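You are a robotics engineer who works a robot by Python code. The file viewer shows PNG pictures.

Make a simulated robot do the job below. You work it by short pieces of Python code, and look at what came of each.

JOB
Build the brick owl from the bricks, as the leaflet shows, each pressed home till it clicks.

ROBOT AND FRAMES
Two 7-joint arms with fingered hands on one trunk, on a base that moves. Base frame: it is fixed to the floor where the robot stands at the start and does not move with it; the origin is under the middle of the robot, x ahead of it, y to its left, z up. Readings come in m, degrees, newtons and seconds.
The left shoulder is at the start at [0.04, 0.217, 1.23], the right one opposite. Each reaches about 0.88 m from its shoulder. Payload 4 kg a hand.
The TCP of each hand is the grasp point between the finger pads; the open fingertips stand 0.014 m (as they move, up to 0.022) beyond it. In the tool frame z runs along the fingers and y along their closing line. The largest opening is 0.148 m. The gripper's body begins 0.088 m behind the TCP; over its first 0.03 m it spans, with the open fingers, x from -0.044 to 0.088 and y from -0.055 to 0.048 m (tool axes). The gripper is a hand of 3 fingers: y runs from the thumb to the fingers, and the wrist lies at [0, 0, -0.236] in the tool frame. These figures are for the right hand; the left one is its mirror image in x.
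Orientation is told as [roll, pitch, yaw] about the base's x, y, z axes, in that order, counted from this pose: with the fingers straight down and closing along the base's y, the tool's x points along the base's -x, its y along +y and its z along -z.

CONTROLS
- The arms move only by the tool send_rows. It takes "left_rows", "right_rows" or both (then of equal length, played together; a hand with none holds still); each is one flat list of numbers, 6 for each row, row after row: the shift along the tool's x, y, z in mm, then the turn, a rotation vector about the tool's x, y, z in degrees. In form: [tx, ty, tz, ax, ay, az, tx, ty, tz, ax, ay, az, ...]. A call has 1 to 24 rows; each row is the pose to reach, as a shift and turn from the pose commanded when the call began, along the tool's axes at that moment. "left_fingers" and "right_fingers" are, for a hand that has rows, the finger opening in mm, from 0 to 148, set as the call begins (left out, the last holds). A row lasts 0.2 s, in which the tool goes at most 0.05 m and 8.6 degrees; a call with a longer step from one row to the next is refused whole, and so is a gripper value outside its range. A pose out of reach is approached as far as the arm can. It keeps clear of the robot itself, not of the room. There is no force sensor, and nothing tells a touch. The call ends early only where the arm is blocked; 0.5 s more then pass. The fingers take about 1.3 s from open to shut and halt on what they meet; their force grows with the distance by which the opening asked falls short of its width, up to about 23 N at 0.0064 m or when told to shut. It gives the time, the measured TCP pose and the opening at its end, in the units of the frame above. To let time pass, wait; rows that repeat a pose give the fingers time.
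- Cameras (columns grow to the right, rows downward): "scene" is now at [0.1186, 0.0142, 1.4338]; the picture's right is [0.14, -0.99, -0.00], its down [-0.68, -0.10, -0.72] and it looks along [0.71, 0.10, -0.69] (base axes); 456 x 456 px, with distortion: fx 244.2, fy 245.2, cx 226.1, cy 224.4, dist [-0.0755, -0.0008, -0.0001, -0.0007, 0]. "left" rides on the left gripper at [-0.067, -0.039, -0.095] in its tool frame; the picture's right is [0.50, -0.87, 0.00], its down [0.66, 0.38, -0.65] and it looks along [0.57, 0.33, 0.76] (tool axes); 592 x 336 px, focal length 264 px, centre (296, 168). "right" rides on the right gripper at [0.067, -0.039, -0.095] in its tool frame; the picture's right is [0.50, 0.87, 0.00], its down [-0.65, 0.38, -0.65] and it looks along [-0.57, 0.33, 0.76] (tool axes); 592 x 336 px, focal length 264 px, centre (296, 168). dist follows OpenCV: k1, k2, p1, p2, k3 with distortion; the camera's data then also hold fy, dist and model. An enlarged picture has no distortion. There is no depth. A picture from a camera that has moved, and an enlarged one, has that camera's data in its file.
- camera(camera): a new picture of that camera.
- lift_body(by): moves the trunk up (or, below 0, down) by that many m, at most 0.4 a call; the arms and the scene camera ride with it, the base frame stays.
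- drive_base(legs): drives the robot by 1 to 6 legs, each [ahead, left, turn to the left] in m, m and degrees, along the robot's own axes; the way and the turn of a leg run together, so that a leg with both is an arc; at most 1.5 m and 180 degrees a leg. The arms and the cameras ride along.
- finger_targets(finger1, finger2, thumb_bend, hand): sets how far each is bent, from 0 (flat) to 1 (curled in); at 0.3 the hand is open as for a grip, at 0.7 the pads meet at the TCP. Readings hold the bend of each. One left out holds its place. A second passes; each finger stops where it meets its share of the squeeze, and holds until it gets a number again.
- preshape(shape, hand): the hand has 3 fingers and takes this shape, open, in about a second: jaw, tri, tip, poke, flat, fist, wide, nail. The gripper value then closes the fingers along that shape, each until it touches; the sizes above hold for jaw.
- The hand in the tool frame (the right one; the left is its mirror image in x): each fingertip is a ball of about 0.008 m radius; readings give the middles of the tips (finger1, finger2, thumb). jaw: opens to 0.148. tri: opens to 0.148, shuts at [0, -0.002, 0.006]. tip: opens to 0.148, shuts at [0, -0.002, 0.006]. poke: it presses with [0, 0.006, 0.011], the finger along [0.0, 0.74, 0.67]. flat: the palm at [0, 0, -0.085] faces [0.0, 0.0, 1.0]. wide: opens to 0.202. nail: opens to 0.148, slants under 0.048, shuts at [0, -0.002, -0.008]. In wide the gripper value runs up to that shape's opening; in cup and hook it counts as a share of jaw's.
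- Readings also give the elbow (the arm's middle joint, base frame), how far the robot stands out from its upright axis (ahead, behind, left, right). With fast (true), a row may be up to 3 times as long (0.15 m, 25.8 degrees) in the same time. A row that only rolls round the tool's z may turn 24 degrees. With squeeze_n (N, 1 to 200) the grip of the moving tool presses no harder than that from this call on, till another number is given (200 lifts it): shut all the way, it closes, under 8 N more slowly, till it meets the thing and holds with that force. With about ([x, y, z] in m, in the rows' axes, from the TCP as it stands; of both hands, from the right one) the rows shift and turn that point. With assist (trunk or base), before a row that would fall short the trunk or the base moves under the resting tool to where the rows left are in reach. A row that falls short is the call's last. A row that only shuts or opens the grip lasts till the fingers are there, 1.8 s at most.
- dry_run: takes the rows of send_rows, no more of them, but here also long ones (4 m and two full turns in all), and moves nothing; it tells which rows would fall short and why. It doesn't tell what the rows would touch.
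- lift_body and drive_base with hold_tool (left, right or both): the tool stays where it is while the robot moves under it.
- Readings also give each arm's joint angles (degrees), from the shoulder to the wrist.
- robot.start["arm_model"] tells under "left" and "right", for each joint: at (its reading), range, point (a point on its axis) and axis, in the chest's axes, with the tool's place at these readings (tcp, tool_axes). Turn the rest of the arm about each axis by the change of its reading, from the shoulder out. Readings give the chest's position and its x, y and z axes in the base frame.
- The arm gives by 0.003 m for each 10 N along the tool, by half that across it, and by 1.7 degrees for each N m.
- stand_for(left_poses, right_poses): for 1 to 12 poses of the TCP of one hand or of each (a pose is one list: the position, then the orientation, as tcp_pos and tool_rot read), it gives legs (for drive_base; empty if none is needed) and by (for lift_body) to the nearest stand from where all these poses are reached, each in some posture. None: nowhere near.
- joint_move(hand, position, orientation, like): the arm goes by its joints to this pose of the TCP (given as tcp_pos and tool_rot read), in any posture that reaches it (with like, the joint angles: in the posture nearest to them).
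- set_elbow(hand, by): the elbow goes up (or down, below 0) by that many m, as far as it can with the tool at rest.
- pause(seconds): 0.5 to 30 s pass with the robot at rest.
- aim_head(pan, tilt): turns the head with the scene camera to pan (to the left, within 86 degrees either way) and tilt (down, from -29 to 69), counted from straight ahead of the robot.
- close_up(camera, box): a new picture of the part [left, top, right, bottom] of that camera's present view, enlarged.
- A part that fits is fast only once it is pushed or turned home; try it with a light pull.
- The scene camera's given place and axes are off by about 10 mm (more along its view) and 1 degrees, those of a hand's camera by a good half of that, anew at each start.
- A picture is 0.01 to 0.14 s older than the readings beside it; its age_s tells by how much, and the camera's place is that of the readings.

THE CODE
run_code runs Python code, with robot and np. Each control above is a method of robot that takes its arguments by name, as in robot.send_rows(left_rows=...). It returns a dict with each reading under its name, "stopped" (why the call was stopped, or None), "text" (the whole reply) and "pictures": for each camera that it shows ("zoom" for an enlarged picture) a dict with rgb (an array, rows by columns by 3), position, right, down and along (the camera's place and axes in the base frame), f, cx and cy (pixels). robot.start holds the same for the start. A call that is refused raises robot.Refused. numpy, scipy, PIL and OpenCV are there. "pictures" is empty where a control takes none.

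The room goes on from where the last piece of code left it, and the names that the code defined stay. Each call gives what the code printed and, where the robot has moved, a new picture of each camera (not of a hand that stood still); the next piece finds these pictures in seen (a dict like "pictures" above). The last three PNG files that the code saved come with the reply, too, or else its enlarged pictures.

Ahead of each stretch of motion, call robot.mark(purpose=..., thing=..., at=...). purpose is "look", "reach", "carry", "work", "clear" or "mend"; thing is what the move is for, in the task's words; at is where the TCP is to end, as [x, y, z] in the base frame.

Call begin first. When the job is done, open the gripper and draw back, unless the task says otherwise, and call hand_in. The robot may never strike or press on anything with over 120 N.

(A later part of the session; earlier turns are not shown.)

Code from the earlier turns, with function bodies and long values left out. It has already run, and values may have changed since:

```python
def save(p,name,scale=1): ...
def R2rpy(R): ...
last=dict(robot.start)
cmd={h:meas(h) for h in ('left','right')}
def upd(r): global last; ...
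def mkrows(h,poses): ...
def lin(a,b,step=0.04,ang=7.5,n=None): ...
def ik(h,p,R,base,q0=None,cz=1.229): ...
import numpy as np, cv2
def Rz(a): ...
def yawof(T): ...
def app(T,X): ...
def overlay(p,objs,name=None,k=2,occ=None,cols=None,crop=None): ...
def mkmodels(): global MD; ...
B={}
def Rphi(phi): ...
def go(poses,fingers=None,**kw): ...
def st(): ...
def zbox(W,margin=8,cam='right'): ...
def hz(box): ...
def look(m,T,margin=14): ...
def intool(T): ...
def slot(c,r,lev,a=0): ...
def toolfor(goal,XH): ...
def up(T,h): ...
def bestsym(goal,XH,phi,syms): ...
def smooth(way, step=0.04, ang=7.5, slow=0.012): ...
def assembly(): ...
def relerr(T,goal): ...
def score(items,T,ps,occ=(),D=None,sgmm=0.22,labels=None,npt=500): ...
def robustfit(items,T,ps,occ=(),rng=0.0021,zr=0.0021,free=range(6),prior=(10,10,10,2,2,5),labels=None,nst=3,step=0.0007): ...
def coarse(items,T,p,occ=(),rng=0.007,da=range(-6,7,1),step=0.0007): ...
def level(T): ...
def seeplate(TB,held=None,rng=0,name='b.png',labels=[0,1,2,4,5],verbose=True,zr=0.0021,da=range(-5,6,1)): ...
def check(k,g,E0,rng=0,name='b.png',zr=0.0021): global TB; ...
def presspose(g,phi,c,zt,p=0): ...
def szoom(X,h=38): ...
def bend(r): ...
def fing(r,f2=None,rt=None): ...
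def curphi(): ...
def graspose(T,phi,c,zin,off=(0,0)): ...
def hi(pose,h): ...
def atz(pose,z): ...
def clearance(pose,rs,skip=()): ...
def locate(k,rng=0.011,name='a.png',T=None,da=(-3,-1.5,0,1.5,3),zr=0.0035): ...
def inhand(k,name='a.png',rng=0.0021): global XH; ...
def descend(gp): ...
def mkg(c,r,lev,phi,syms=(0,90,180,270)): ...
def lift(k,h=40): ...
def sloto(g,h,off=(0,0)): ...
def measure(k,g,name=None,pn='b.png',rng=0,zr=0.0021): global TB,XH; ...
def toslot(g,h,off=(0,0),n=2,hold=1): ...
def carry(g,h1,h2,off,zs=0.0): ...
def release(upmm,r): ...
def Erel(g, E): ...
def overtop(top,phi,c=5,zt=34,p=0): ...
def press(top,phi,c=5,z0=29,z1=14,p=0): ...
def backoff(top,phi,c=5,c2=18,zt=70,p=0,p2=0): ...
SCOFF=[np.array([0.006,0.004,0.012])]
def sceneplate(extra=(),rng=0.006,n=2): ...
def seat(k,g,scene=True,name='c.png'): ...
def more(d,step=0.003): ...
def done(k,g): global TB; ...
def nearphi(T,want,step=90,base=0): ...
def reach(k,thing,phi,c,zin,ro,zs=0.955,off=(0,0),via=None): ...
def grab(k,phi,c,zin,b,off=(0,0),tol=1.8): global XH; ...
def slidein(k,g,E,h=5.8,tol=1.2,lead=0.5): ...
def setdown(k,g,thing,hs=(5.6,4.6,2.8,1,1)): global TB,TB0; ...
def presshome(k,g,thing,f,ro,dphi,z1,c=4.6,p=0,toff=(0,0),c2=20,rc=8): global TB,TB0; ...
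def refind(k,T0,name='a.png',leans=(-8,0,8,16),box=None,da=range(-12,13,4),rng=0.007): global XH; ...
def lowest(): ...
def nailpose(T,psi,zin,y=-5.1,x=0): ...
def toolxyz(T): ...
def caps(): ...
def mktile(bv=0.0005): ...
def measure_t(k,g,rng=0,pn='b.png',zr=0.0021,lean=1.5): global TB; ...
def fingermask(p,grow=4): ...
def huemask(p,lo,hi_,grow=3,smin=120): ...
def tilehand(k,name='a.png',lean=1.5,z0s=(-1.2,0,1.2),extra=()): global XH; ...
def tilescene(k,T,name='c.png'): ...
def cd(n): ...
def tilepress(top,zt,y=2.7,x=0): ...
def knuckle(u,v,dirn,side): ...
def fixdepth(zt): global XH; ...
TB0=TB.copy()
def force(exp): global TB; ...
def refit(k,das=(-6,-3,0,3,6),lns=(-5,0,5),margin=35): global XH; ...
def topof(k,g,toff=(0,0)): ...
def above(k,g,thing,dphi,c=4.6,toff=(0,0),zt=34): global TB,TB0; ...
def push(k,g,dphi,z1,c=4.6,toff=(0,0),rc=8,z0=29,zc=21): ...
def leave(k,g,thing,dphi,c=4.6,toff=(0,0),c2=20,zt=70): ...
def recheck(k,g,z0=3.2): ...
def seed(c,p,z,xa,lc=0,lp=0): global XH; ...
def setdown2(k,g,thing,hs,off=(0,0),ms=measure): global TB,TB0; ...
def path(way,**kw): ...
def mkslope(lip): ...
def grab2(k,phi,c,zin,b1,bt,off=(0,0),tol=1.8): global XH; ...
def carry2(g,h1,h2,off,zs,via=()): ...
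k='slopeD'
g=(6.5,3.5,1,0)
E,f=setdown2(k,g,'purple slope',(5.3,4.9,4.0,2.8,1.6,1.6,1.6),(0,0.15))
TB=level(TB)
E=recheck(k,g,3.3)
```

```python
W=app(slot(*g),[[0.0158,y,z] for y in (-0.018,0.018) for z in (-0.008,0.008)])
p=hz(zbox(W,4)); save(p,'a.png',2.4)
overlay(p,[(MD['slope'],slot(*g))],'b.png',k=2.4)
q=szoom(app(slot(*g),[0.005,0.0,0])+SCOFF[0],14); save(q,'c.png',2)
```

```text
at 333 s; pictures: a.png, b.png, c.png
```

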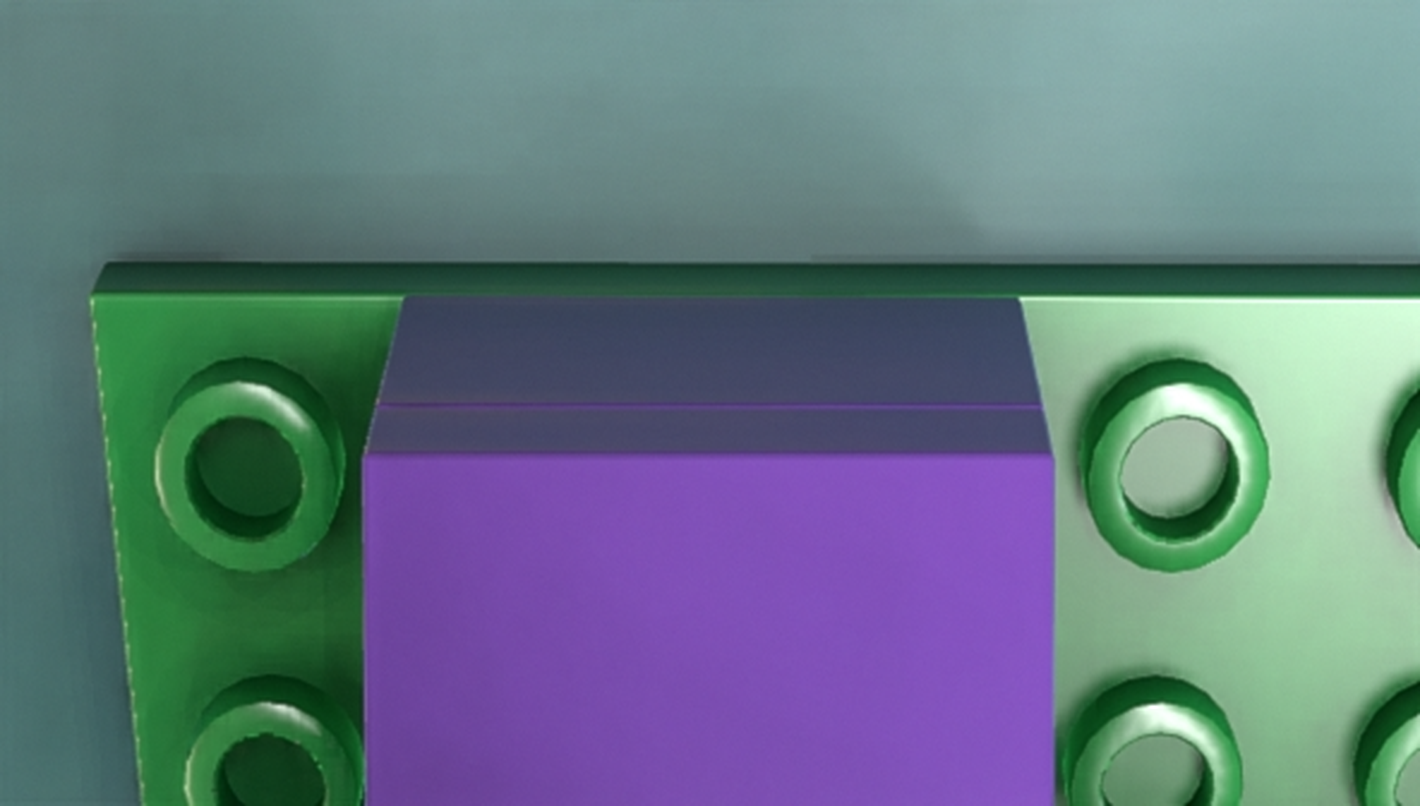

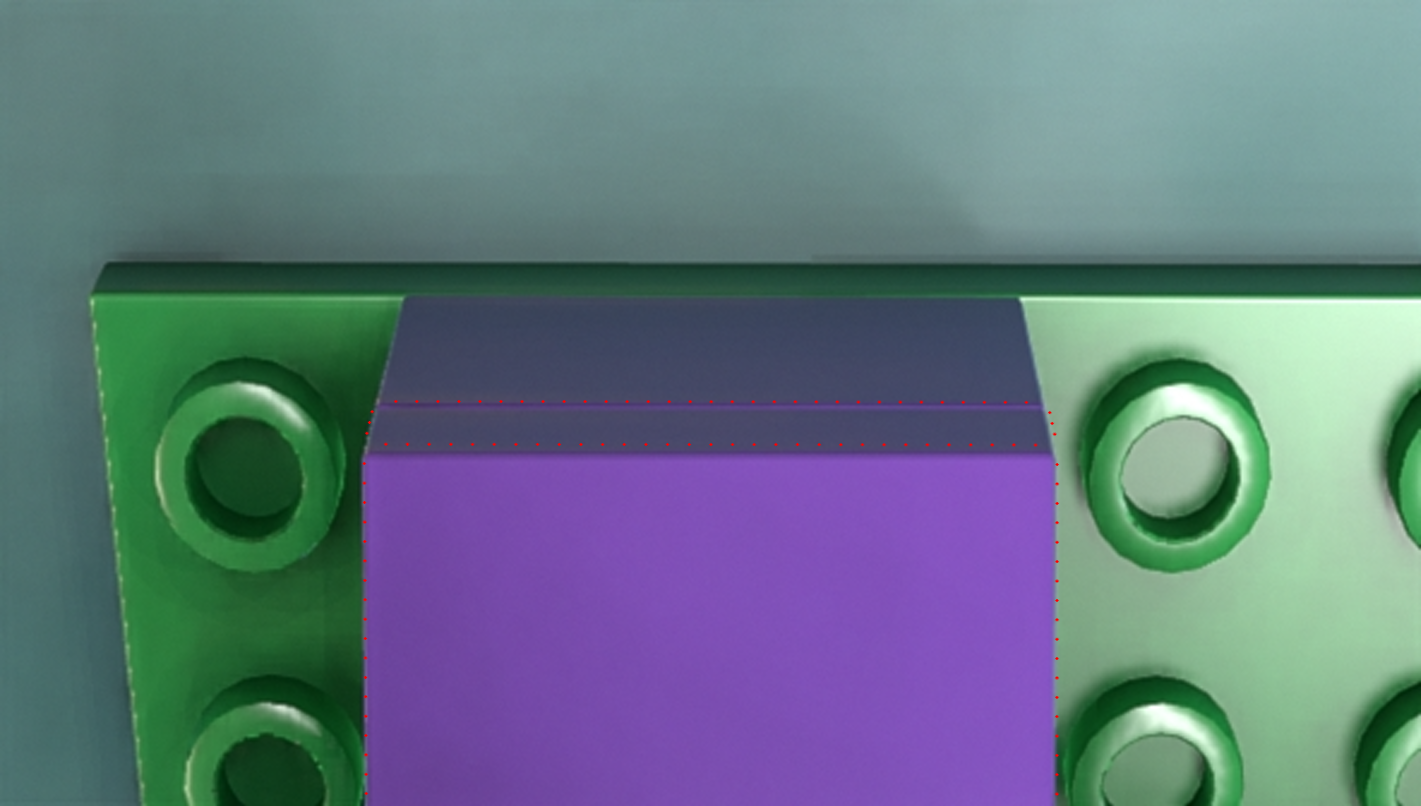

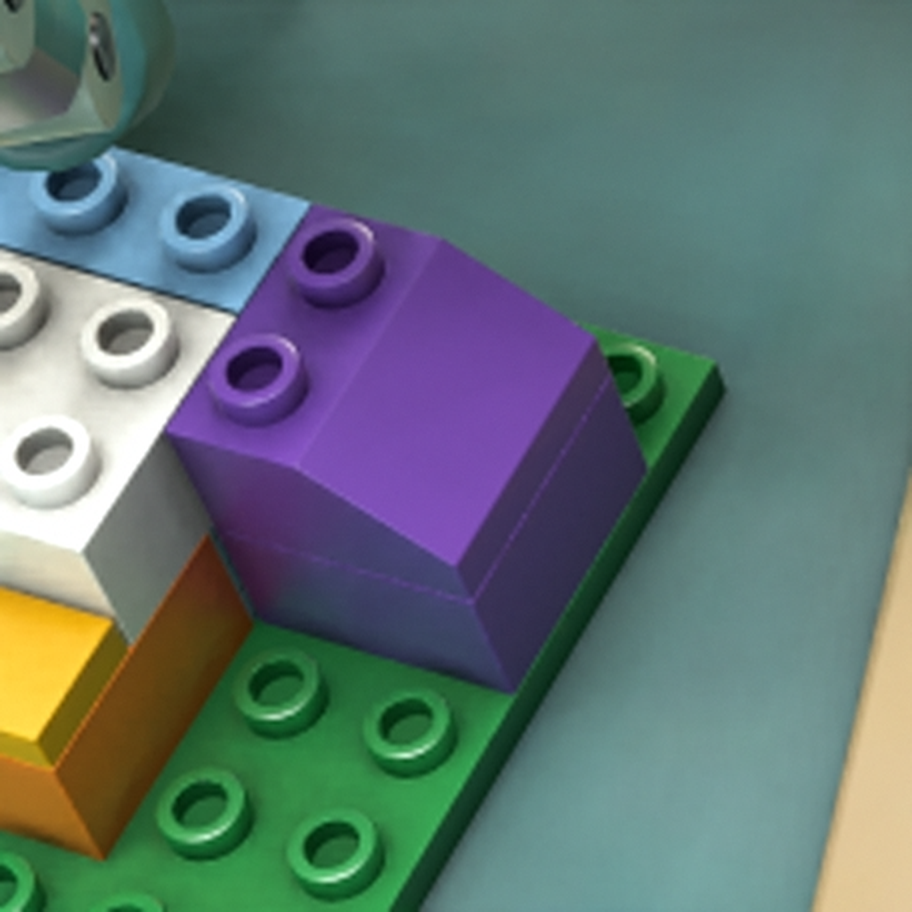

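```python
TB=level(TB); TB0=TB.copy()
top=topof(k,g,(-1.0,0)); phi=yawof(TB)
robot.mark(purpose='work',thing='purple slope',at=[float(v) for v in presspose(top,phi,4.6,20)[0]])
go(lin(cmd['right'],presspose(top,phi,4.6,29),step=0.018)+[presspose(top,phi,4.6,z) for z in (25,21,17,14,14,14)])
st(); force(6)
q=szoom(app(slot(*g),[0.005,0.0,0.01])+SCOFF[0],16); save(q,'c.png',2)
```

```text
tcp [695.6 253.6 923.8] err [-2.3 -2.6  9.7] roterr [ 0.23  0.2  -0.04] rot [0.3, 0.0, 41.1] w 0.0001 bend [0.7, 0.0, 0.7]
 tips r [  8.3 113.9   9.3] z [  4.2 -14.2   6. ] q [83.8, 19.8, -93.0, 89.7, -127.5, 101.9, 117.4] t 335.6
plate [698.54 301.1  848.18] [   0.18   -0.24 -108.9 ]
   {'n': 2756, 'N': 2850, 'med': 0.106, 'inl': 0.67, 'sd': array([0.02, 0.04, 0.04, 0.04, 0.04, 0.02]), 'score': 0.304}
  in hand: c 5.19 p -1.92 z 40.68 | lean c -0.24 p 0.18 | x-axis 0.04
force 25.8
at 336 s; pictures: scene, right, c.png
```

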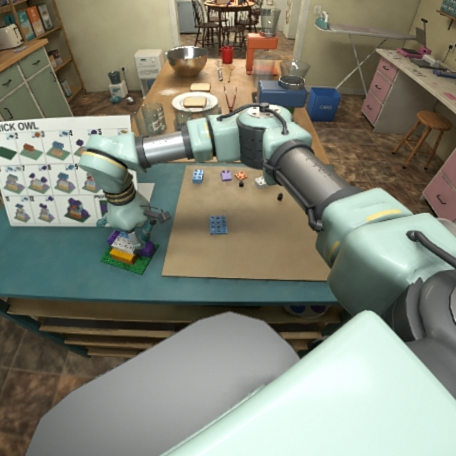

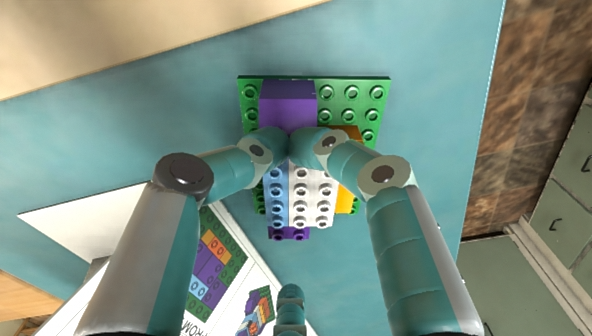

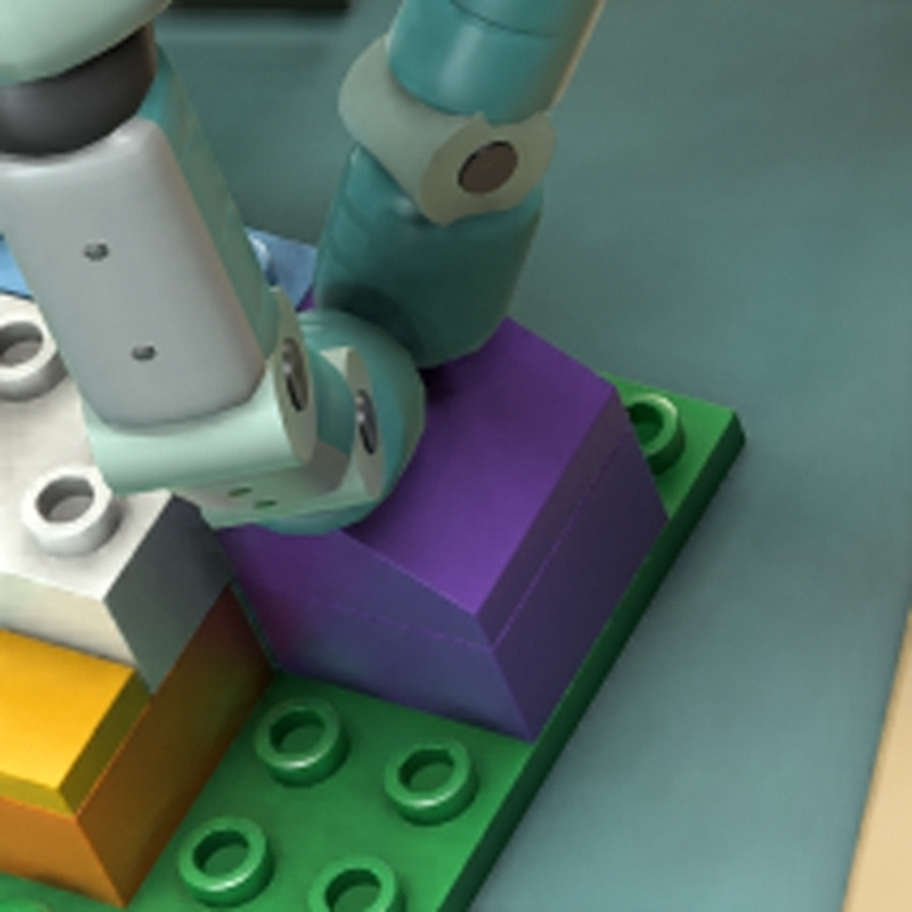

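```python
def seam(name,TBx=None,yy=0.018):
    Tq=(TB if TBx is None else TBx)@np.linalg.inv(TB)@slot(*g)
    W=app(Tq,[[0.0158,y,z] for y in (-yy,yy) for z in (-0.008,0.008)])
    p=hz(zbox(W,4)); save(p,name,2.4); return p
seam('a.png',up(TB0,-7.7))
go([presspose(top,phi,4.6,z) for z in (11,8,7.5,7.5,7.5)])
st(); force(13.5)
seam('b.png',up(TB0,-14));
```

```text
tcp [695.3 254.1 921.1] err [-2.6 -2.1 13.5] roterr [0.37 0.19 0.06] rot [0.4, -0.1, 41.2] w 0.0001 bend [0.71, 0.0, 0.7]
 tips r [  5.7 113.9   9.3] z [  4.1 -14.2   6. ] q [83.4, 19.8, -93.0, 89.5, -127.5, 101.6, 117.3] t 337.3
plate [698.81 299.53 845.79] [  -0.36    0.28 -108.93]
   {'n': 1360, 'N': 2566, 'med': 0.125, 'inl': 0.3, 'sd': array([0.04, 0.05, 0.06, 0.06, 0.05, 0.04]), 'score': 0.142}
  in hand: c 6.82 p -2.90 z 37.16 | lean c 0.28 p -0.36 | x-axis 0.06
force 33.7
at 338 s; pictures: scene, right, a.png, b.png
```

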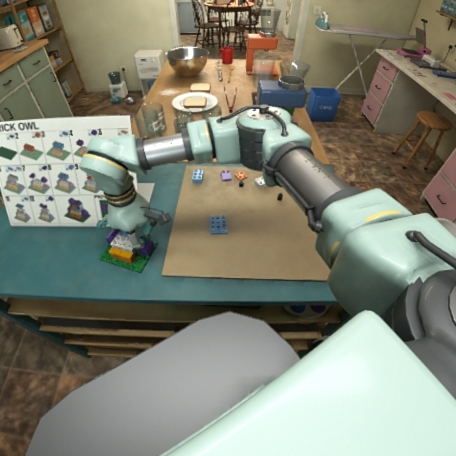

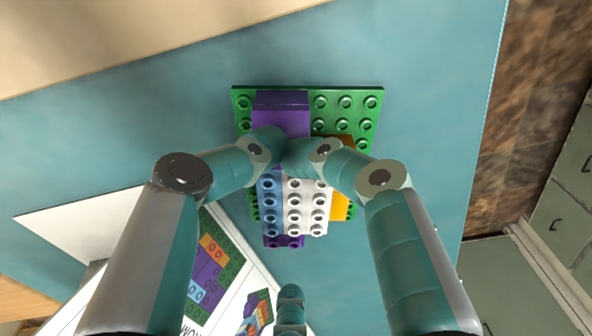

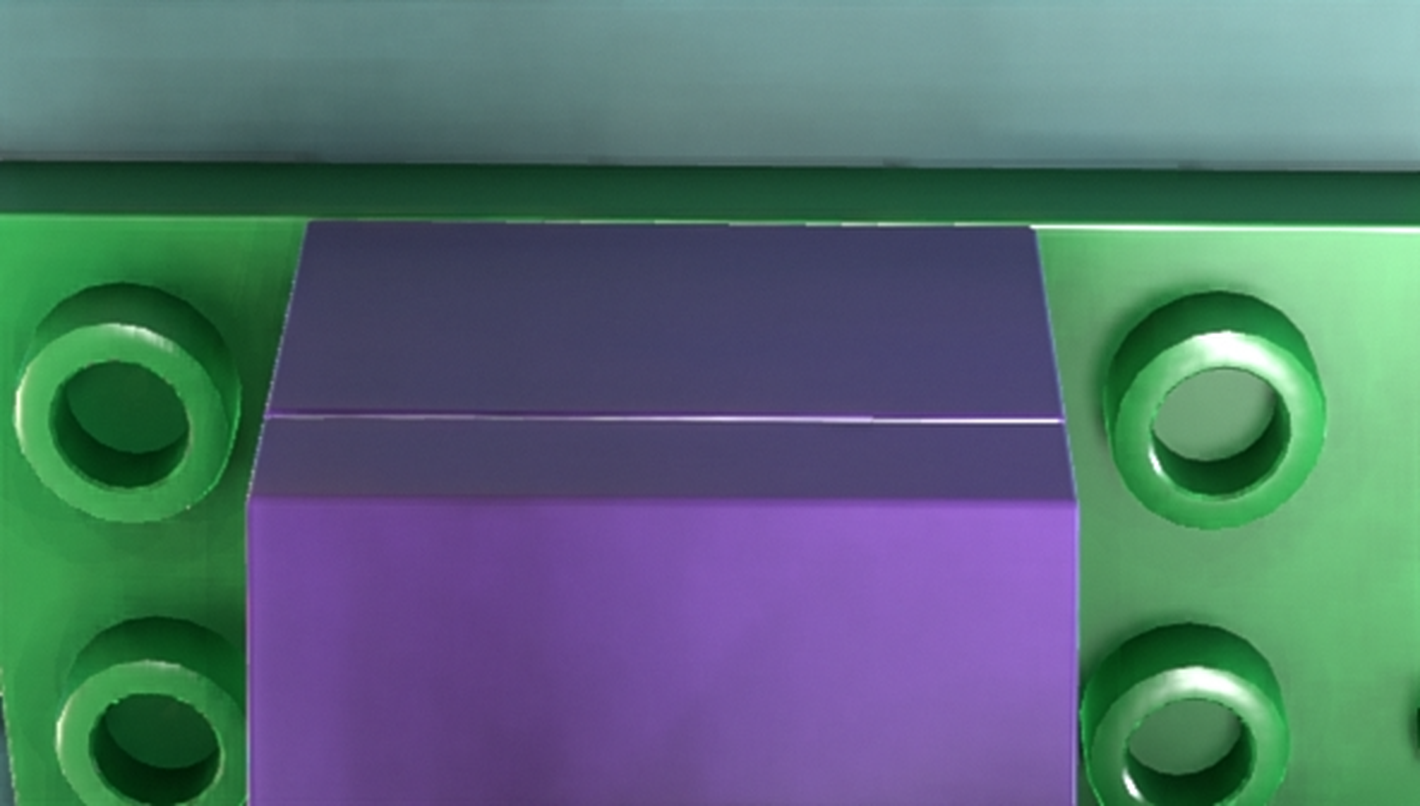

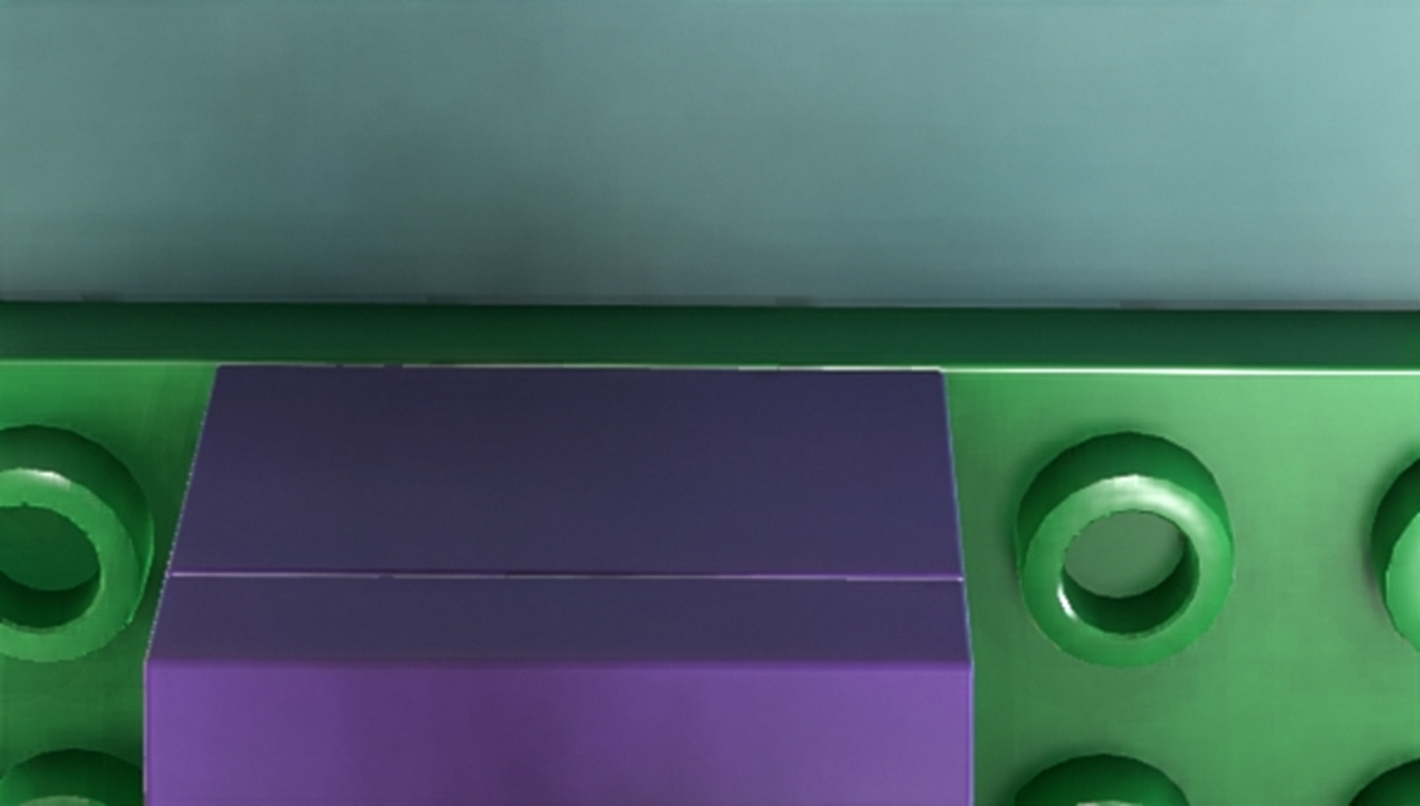

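```python
print(leave(k,g,'purple slope',0,toff=(-1.0,0),c2=11))
p=seam('a.png'); overlay(p,[(MD['slope'],slot(*g))],'b.png',k=2.4)
q=szoom(app(slot(*g),[0.005,0.0,0])+SCOFF[0],14); save(q,'c.png',2)
```

```text
plate [701.04 304.18 855.93] [   0.06    0.02 -108.99]
   {'n': 2788, 'N': 2951, 'med': 0.079, 'inl': 0.71, 'sd': array([0.02, 0.03, 0.04, 0.03, 0.04, 0.02]), 'score': 0.299}
slopeD {'n': 306, 'N': 308, 'med': 0.045, 'inl': 0.94, 'sd': array([0.17, 0.13, 0.26, 0.41, 0.59, 0.34]), 'score': 0.262}
  brick vs slot: mm [-0.32  0.14  0.11] deg [ 0.29 -0.34 -0.05]
scene plate 0.133 0.54 [-0.0049  0.0018  0.0171]
  seat hand z 0.58 corners [0.41 0.32 0.84 0.75] n 308 med 0.067
  seat scene z 0.27 corners [0.03 0.11 0.44 0.52] n 672 med 0.176
  seat both z 0.18 corners [-0.13 -0.19  0.54  0.49] n 969 med 0.122
(np.float64(0.178014406373328), array([-0.1315, -0.1874,  0.5434,  0.4875]))
at 340 s; pictures: scene, right, a.png, b.png, c.png
```

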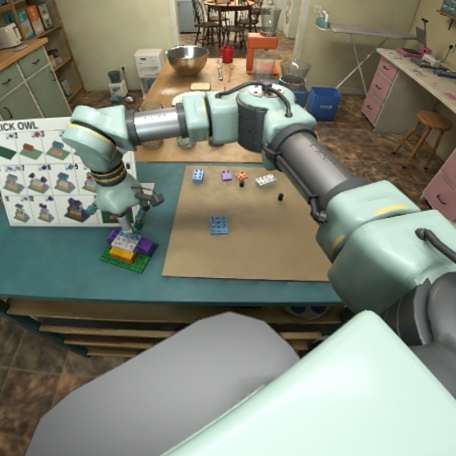

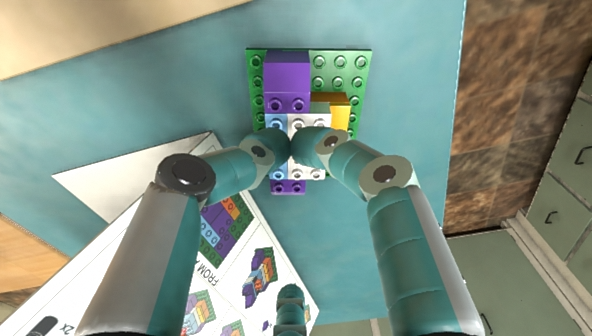

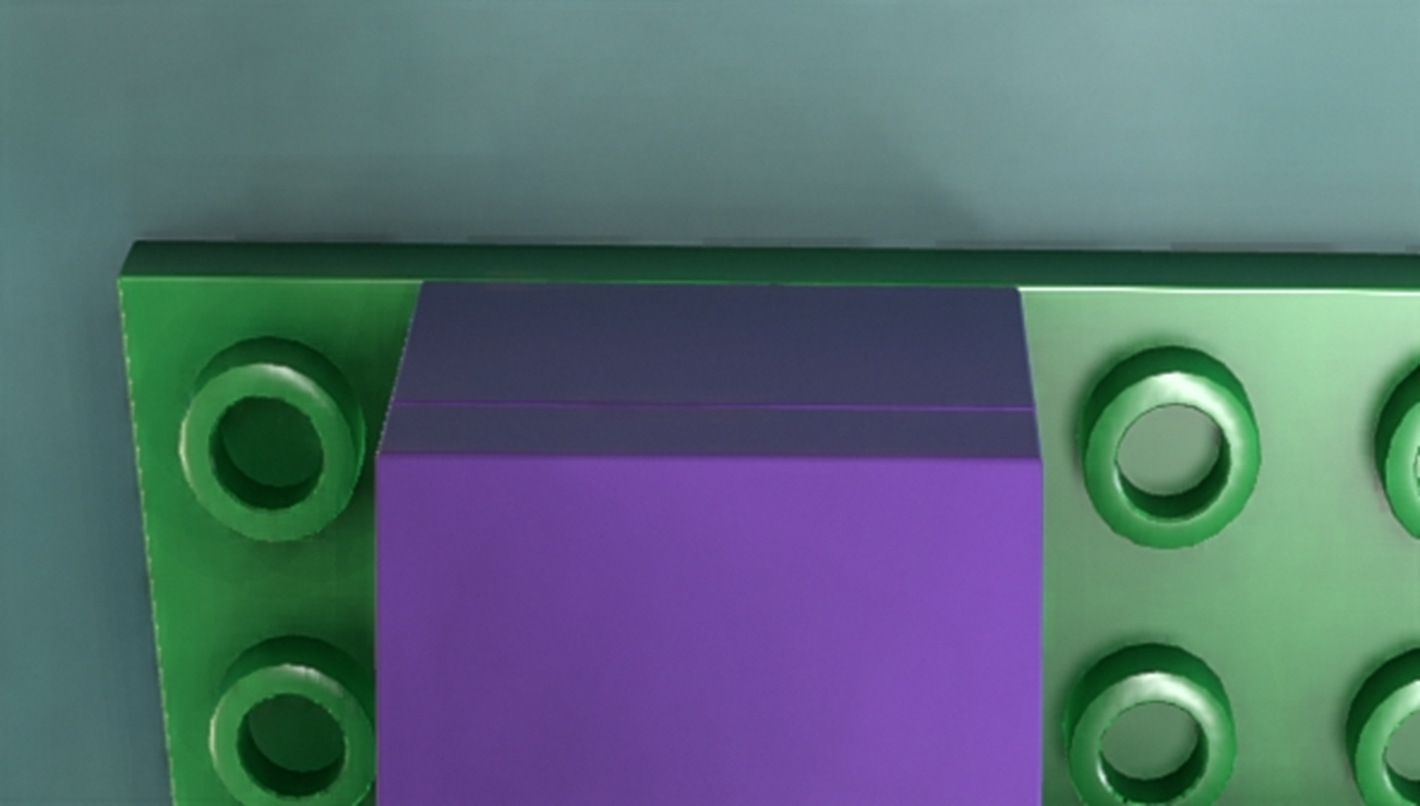

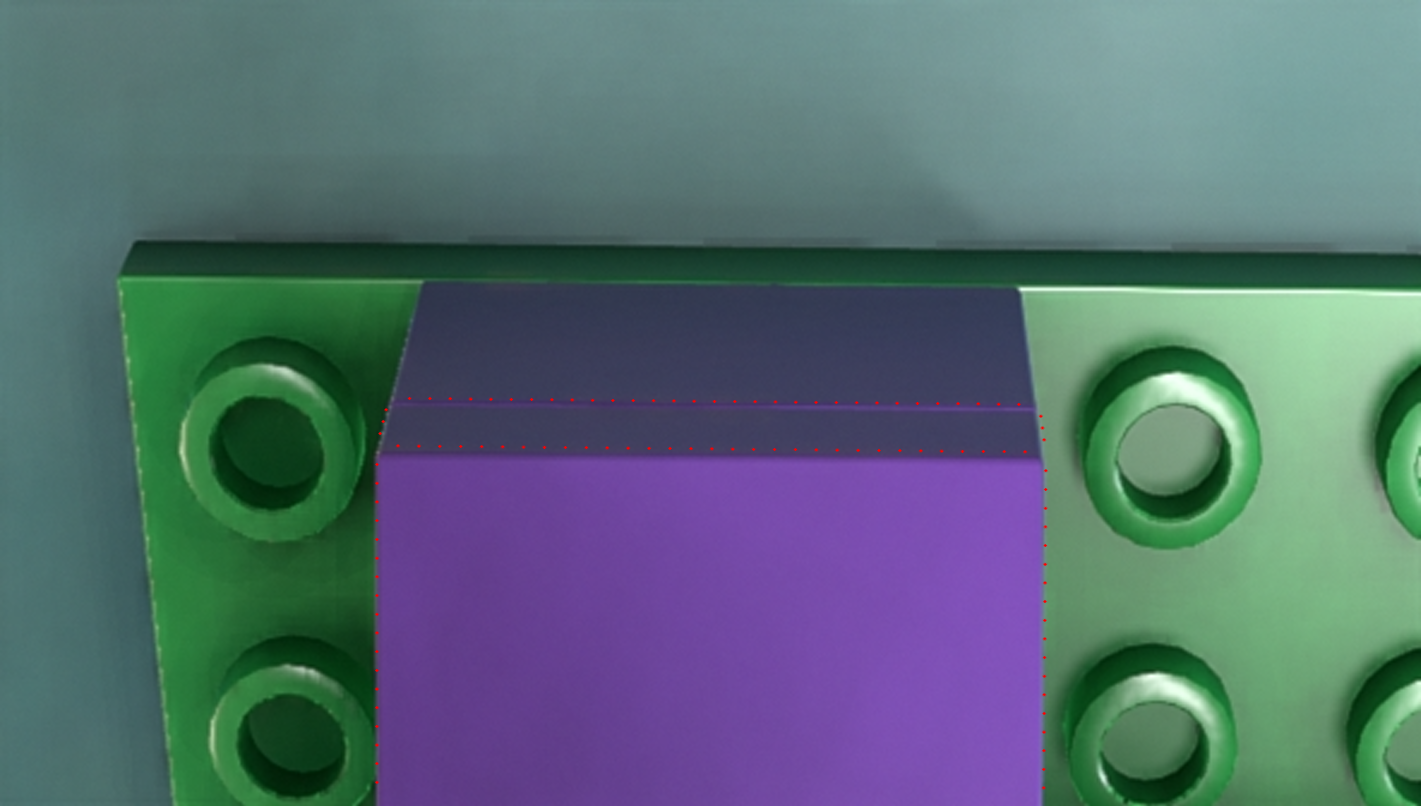

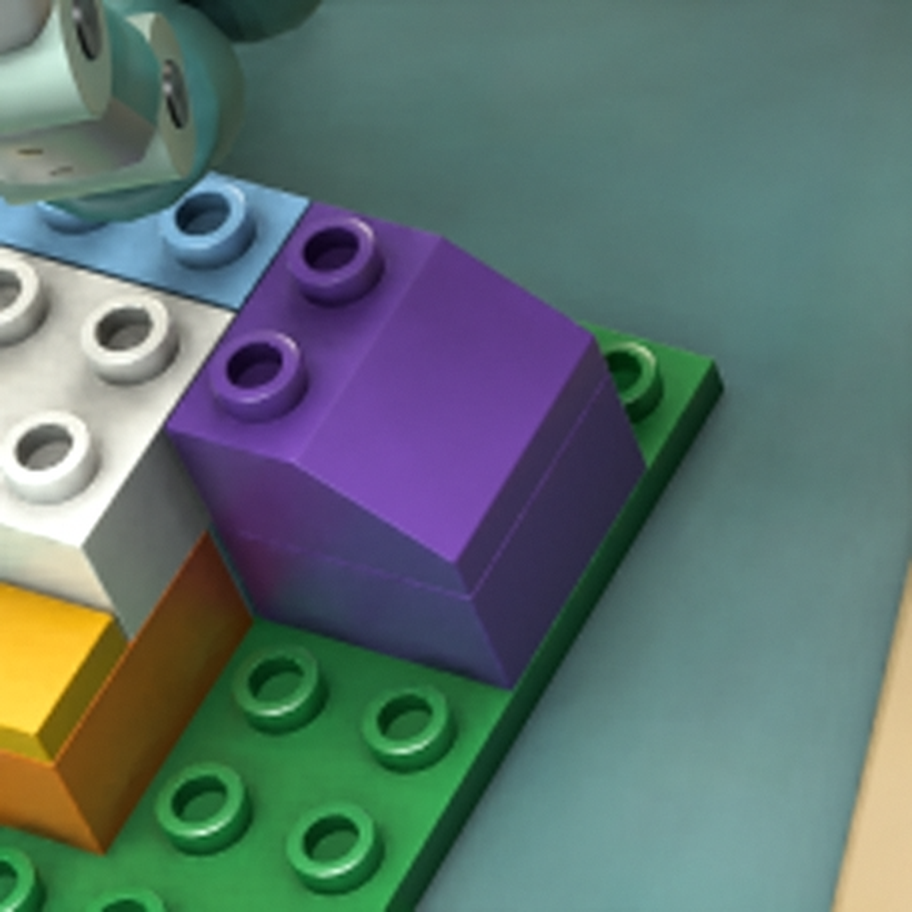

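```python
done(k,g)
print(last['stands out'],last['robot x, y, heading'],last['chest position'],last['trunk travel left (down, up)'],last['right_elbow'])
am=robot.start['arm_model']['right']
print({kk:(v if kk!='joints' else None) for kk,v in am.items()} if isinstance(am,dict) else am)
cd('ik')
```

```text
[0.619, 0.276, 0.642, 0.37] [0.2183, 0.0494, 29.9] [0.2241, 0.0543, 1.228] [-0.4, 0.106] [0.7165, -0.0227, 1.2219]
{'at': [98.41, 34.78, -76.36, 112.97, -123.91, 130.98, 123.02], 'range': [[-66.0, 170.0], [-23.0, 147.0], [-147.0, 147.0], [2.0, 144.0], [-164.0, 164.0], [-164.0, 164.0], [-172.0, 172.0]], 'point': [[0.0347, -0.1471, 0.0009], [0.0347, -0.2172, 0.0009], [0.1237, -0.2797, 0.0144], [0.3467, -0.4016, 0.0554], [0.389, -0.3229, 0.0842], [0.4183, -0.1421, 0.1302], [0.4187, -0.142, 0.0752]], 'axis': [[0.0, -1.0, -0.0005], [0.1504, 0.0005, -0.9886], [0.812, -0.5705, 0.1232], [-0.2791, -0.1941, 0.9404], [0.1552, 0.9574, 0.2437], [-0.4685, 0.7264, -0.5029], [0.0073, 0.001, -1.0]], 'slides': [False, False, False, False, False, False, False], 'tcp': [0.42, -0.1418, -0.1055], 'tool_axes': [[-1.0, -0.0004, -0.0073], [-0.0004, 1.0, 0.001], [0.0073, 0.001, -1.0]]}
ik (h, p, R, base, q0=None, cz=1.229) : Rot .from_euler 'z' base 2 [] True ('degrees',) call_kw .as_matrix call0 ->Rb; Rb .T np .array p call1 np .array base 0 [] base 1 [] cz list3 call1 - @ np .array list0 (0.005, 0, 0) list_extend call1 - ->pl; Rb .T R @ ->Rl; AM h [] ->m; np .array m 'range' [] call1 ->rg; np .array q0 pop_jump_if_not_none m 'at' [] jump_forward q0 call1 ->q0; Rl h pl tuple3 <code object f at 0x7f5e6e955f10, file "code8", line 20> make_function set_function_attribute ->f; rg None None slice2 0 tuple2 [] .copy call0 ->('lo', 'rg'); None None slice2 1 tuple2 [] .copy call0 ->hi; -720 lo 6 ->None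; 720 hi 6 ->None; least_squares + NULL f np .clip q0, lo 1 + hi 1 - call3 lo, hi tuple2 ('bounds',) call_kw ->s; s .x np .linalg .norm s .fun None 6 binary_slice call1 tuple2 return_value
at 340 s; pictures: none, as the robot has not moved
```

```python
picks={'b23a':(85,17),'b23b':(27,17),'oplate':(30,5),'w24a':(25.7,22),'blk1':(30,7),'slopeA':(10,10),'slopeB':(-92.5,15)}
q0=np.array([100,48,-120,70,-101,80,0.])
for hd in (45,50,55,60):
    base=[0.2183,0.0494,hd]; out=[]
    sh=np.array(base[:2])+Rz(hd)[:2,:2]@np.array([0.04,-0.217])
    for kk,(ph,c) in picks.items():
        gp=graspose(B[kk],ph,c,24)
        q,e=ik('right',gp[0],gp[1],base,q0=q0)
        out.append('%s d%.3f q4 %.0f e%.0e'%(kk,np.linalg.norm(gp[0][:2]-sh),q[3],e))
    print(hd,' | '.join(out))
poses=[list(graspose(B[kk],ph,c,24)[0])+list(R2rpy(Rphi(ph))) for kk,(ph,c) in picks.items()]+[list(presspose(app(TB,[0,0,0.06]),ph,10,24)[0])+list(R2rpy(Rphi(ph))) for ph in (-109,-19,71)]
print(robot.stand_for(right_poses=[[float(x) for x in p_] for p_ in poses])['text'][:400])
```

```text
45 b23a d0.616 q4 40 e4e-04 | b23b d0.615 q4 41 e2e-04 | oplate d0.594 q4 53 e7e-13 | w24a d0.539 q4 75 e6e-13 | blk1 d0.547 q4 72 e4e-13 | slopeA d0.591 q4 55 e3e-12 | slopeB d0.548 q4 72 e2e-04
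50 b23a d0.602 q4 49 e3e-05 | b23b d0.611 q4 44 e2e-04 | oplate d0.583 q4 58 e8e-13 | w24a d0.530 q4 78 e1e-04 | blk1 d0.535 q4 76 e3e-13 | slopeA d0.578 q4 61 e2e-13 | slopeB d0.543 q4 74 e3e-13
55 b23a d0.589 q4 56 e4e-13 | b23b d0.609 q4 45 e1e-12 | oplate d0.573 q4 62 e2e-06 | w24a d0.523 q4 80 e2e-12 | blk1 d0.526 q4 79 e4e-05 | slopeA d0.566 q4 65 e7e-13 | slopeB d0.539 q4 75 e1e-11
60 b23a d0.577 q4 61 e7e-13 | b23b d0.610 q4 44 e8e-12 | oplate d0.565 q4 66 e1e-04 | w24a d0.519 q4 82 e1e-11 | blk1 d0.518 q4 82 e2e-12 | slopeA d0.557 q4 69 e1e-05 | slopeB d0.538 q4 75 e8e-13
legs: [[0.0, -0.075, 0.0], [0.0, 0.0, 30.0]]
by: -0.1
at 340 s; pictures: scene
```

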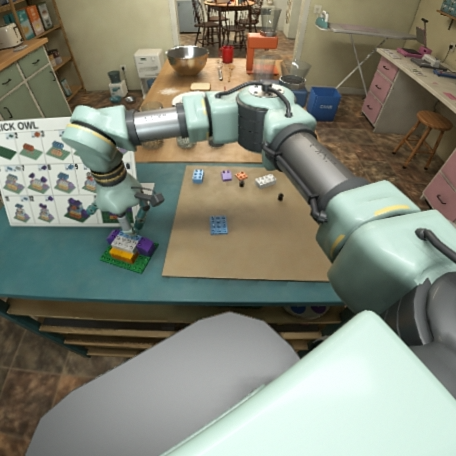

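```python
gp=graspose(B['b23a'],85,17,24)
robot.mark(purpose='reach',thing='blue 2x3 brick',at=[float(v) for v in gp[0]])
st()
r=upd(robot.drive_base(legs=[[0,0,22]],hold_tool='right')); print(r['stopped'],r['robot x, y, heading']); st()
r=upd(robot.aim_head(pan=-54,tilt=50)); st()
```

```text
tcp [700.  260.8 970.7] err [-0.  -1.4  0.6] roterr [-0.07  0.08  0.06] rot [0.0, 0.1, 41.2] w 0.0001 bend [0.69, 0.0, 0.7]
 tips r [  9.7 113.9   8.2] z [  5.9 -14.2   5.5] q [89.1, 19.4, -92.0, 90.0, -124.7, 106.0, 115.8] t 339.9
None [0.2204, 0.0489, 52.2]
tcp [699.4 260.9 972.8] err [-0.6 -1.3  2.7] roterr [0.   0.   0.26] rot [0.0, 0.0, 41.4] w 0.0001 bend [0.69, 0.0, 0.7]
 tips r [  9.7 113.9   8.2] z [  5.9 -14.2   5.5] q [87.4, 49.9, -90.0, 111.5, -127.0, 107.6, 127.9] t 343.6
tcp [699.5 260.6 972.8] err [-0.5 -1.6  2.7] roterr [0.   0.   0.26] rot [0.0, 0.0, 41.4] w 0.0001 bend [0.69, 0.0, 0.7]
 tips r [  9.7 113.9   8.2] z [  5.9 -14.2   5.5] q [87.4, 49.9, -90.0, 111.5, -127.0, 107.6, 127.8] t 344.8
at 345 s; pictures: scene, left
```

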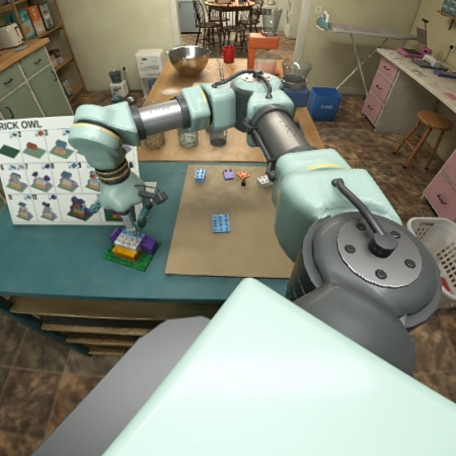

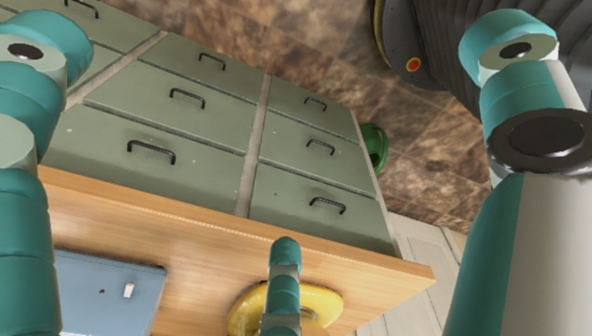

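```python
TBk=TB.copy()
TB=level(seeplate(TB,rng=0.006,name=None)); print((TB-TBk)[:3,3]*1e3)
Ts_,pss,info=sceneplate(rng=0.012); print(info,SCOFF)
overlay(pss[0],[(mm,Ts_@To) for mm,To in assembly()],'c.png',k=2)
k='b23a'
phi=yawof(B[k]); gp=graspose(B[k],phi,16.6,23.8)
print(clearance(gp,[(42,6),(114,-14),(42,6)],skip=[k]))
mid=(np.array([0.85,0.14,0.968]),Rphi(-10))
ps,ok=path([mid,atz(gp,0.948),hi(gp,40)],ang=8.2); print(len(ps),ok)
print(robot.dry_run(right_rows=mkrows('right',ps[1::2]+[hi(gp,40),gp]))['text'][:300])
```

```text
plate [701.47 303.74 856.17] [  -0.1     0.01 -109.22]
   {'n': 3260, 'N': 3376, 'med': 0.082, 'inl': 0.73, 'sd': array([0.02, 0.03, 0.04, 0.03, 0.03, 0.02]), 'score': 0.297}
[ 0.4226 -0.4399  0.2336]
{'n': 8085, 'N': 8280, 'med': 0.154, 'inl': 0.48, 'sd': array([0.06, 0.04, 0.08, 0.02, 0.02, 0.01])} [array([-0.0049,  0.0026,  0.0164])]
[(71.7, 'slopeA'), (11.3, 'slopeA'), (82.8, 'slopeA')]
right hand would fall short: row 24 (row 24: joint 5, 7 at its end (1 is at the shoulder); short by 0.001 m and 49.0 degrees; another posture of the arm reaches the last pose; with assist the robot looks for a place from which the rows are in reach)
right fingertips at the last pose, as now bent (base frame): [[0.984, 0.119, 0.945], [0.952, 0.005, 0.965], [0.969, 0.121, 0.945]]
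26 False
right hand would fall short: row 12, 13, 14, 15 (row 12: joint 5, 7 at its end (1 is at the shoulder); short by 0.003 m and 50.0 degrees; another posture of the arm reaches the last pose; with assist the robot looks for a place from which the rows are in reach)
right fingertips at the last pose, as
at 345 s; pictures: scene, c.png
```

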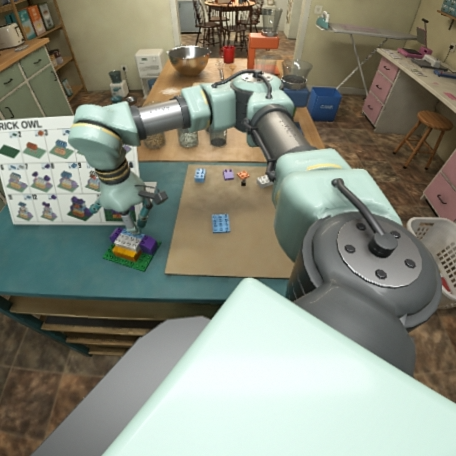

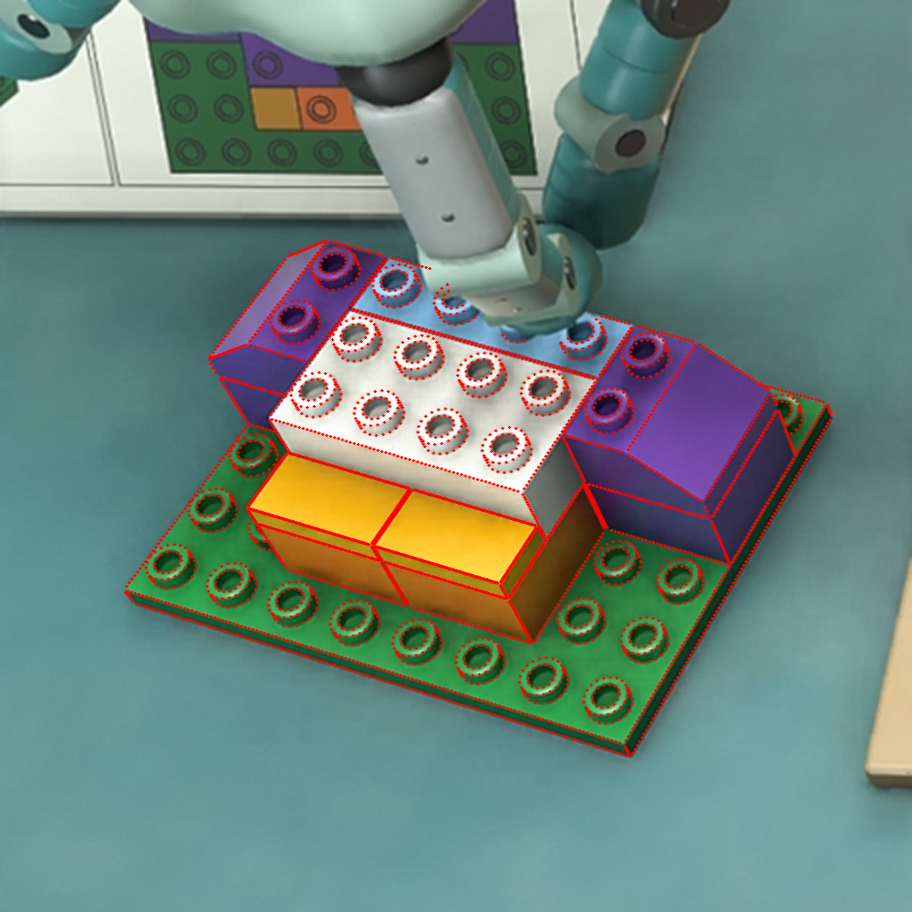

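```python
_mk=mkrows
def mkrows(h,poses):
    A=np.array(_mk(h,poses),float).reshape(-1,6); prev=np.zeros(3)
    for row in A:
        v=row[3:]; n=np.linalg.norm(v)
        if n>90:
            w=v*(n-360)/n
            if np.linalg.norm(w-prev)<np.linalg.norm(v-prev): row[3:]=w
        prev=row[3:].copy()
    return [float(x) for x in A.ravel()]
ps,ok=path([mid,atz(gp,0.948),hi(gp,40)],ang=8.2); print(len(ps),ok)
print(np.array(mkrows('right',ps[20:26])).reshape(-1,6).round(1))
print(robot.dry_run(right_rows=mkrows('right',ps[1::2]+[hi(gp,40),gp]))['text'][:300])
```

```text
26 True
[[ -90.9 -264.9   15.7   -0.    -0.  -163.4]
 [ -97.9 -273.8   17.3   -0.    -0.  -171.2]
 [-105.  -282.8   19.    -0.    -0.  -179. ]
 [-112.  -291.8   20.6   -0.    -0.  -186.8]
 [-117.9 -299.2   27.8   -0.    -0.  -194. ]
 [-118.5 -300.    42.2   -0.    -0.  -194. ]]
every row is in reach
right fingertips at the last pose, as now bent (base frame): [[0.994, 0.119, 0.884], [0.977, 0.001, 0.904], [0.979, 0.119, 0.884]]
at 345 s; pictures: scene
```

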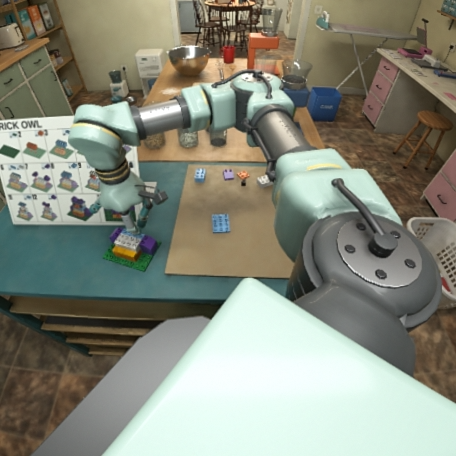

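```python
fing(42)
go(ps+[ps[-1]]); st()
T,info=locate(k); intool(T)
assert info['inl']>0.6
T,info=grab2(k,yawof(B[k]),16.6,23.8,0.61,0.571)
```

```text
tcp [985.9 115.4 929.8] err [-0.7  1.2  1.9] roterr [-0.2  -0.11  0.28] rot [0.2, -0.1, -124.6] w 0.0582 bend [0.51, 0.0, 0.44]
 tips r [ 43.4 113.9  41.6] z [  6.3 -14.2   6. ] q [94.1, 59.2, -112.6, 57.8, -104.2, 89.4, -123.2] t 353.2
b23a [988.49 129.36 863.56] [ 0.    0.   84.79]
   {'n': 529, 'N': 547, 'med': 0.07, 'inl': 0.8, 'sd': array([0.02, 0.06, 0.15, 0.09]), 'score': 0.265}
  in hand: c 15.23 p 0.61 z 64.35 | lean c 0.00 p 0.00 | x-axis 0.32
tcp [986.1 111.8 889.9] err [-0.9 -1.   2.5] roterr [-0.22  0.03  0.11] rot [0.1, -0.2, -125.1] w 0.0582 bend [0.51, 0.0, 0.44]
 tips r [ 43.4 113.9  41.6] z [  6.3 -14.2   6. ] q [87.9, 57.9, -110.9, 54.9, -101.9, 84.1, -122.1] t 354.5
b23a [988.26 129.68 864.22] [ 0.  0. 85.]
   {'n': 543, 'N': 547, 'med': 0.074, 'inl': 0.81, 'sd': array([0.02, 0.06, 0.1 , 0.09]), 'score': 0.244}
  in hand: c 16.90 p -0.26 z 23.14 | lean c 0.00 p 0.00 | x-axis -0.20
tcp [985.7 112.8 889.6] err [-1.3 -0.   2.2] roterr [-0.14 -0.02  0.11] rot [0.1, -0.1, -125.1] w 0.0431 bend [0.54, 0.0, 0.57]
 tips r [ 36.3 113.9  27.8] z [  8.3 -14.2   3.1] q [88.0, 58.0, -110.8, 55.1, -101.9, 84.1, -122.0] t 355.7
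b23a {'n': 359, 'N': 488, 'med': 0.104, 'inl': 0.48, 'sd': array([0.1 , 0.15, 0.19, 0.22, 0.28, 0.2 ])}
  in hand: c 14.10 p 2.50 z 21.52 | lean c -3.64 p 3.95 | x-axis 7.42
0.25593549295975154 {'n': 486, 'N': 506, 'med': 0.088, 'inl': 0.69, 'sd': array([0.07, 0.1 , 0.12, 0.17, 0.22, 0.14])}
  in hand: c 12.05 p 3.36 z 22.17 | lean c -0.09 p 3.71 | x-axis 1.99
b23a {'n': 498, 'N': 506, 'med': 0.093, 'inl': 0.74, 'sd': array([0.07, 0.09, 0.12, 0.16, 0.21, 0.14])}
  in hand: c 11.99 p 3.36 z 22.24 | lean c -0.05 p 3.73 | x-axis 2.04
[np.float64(2.7), np.float64(2.7)]
at 356 s; pictures: scene, right, a.png, b.png
```

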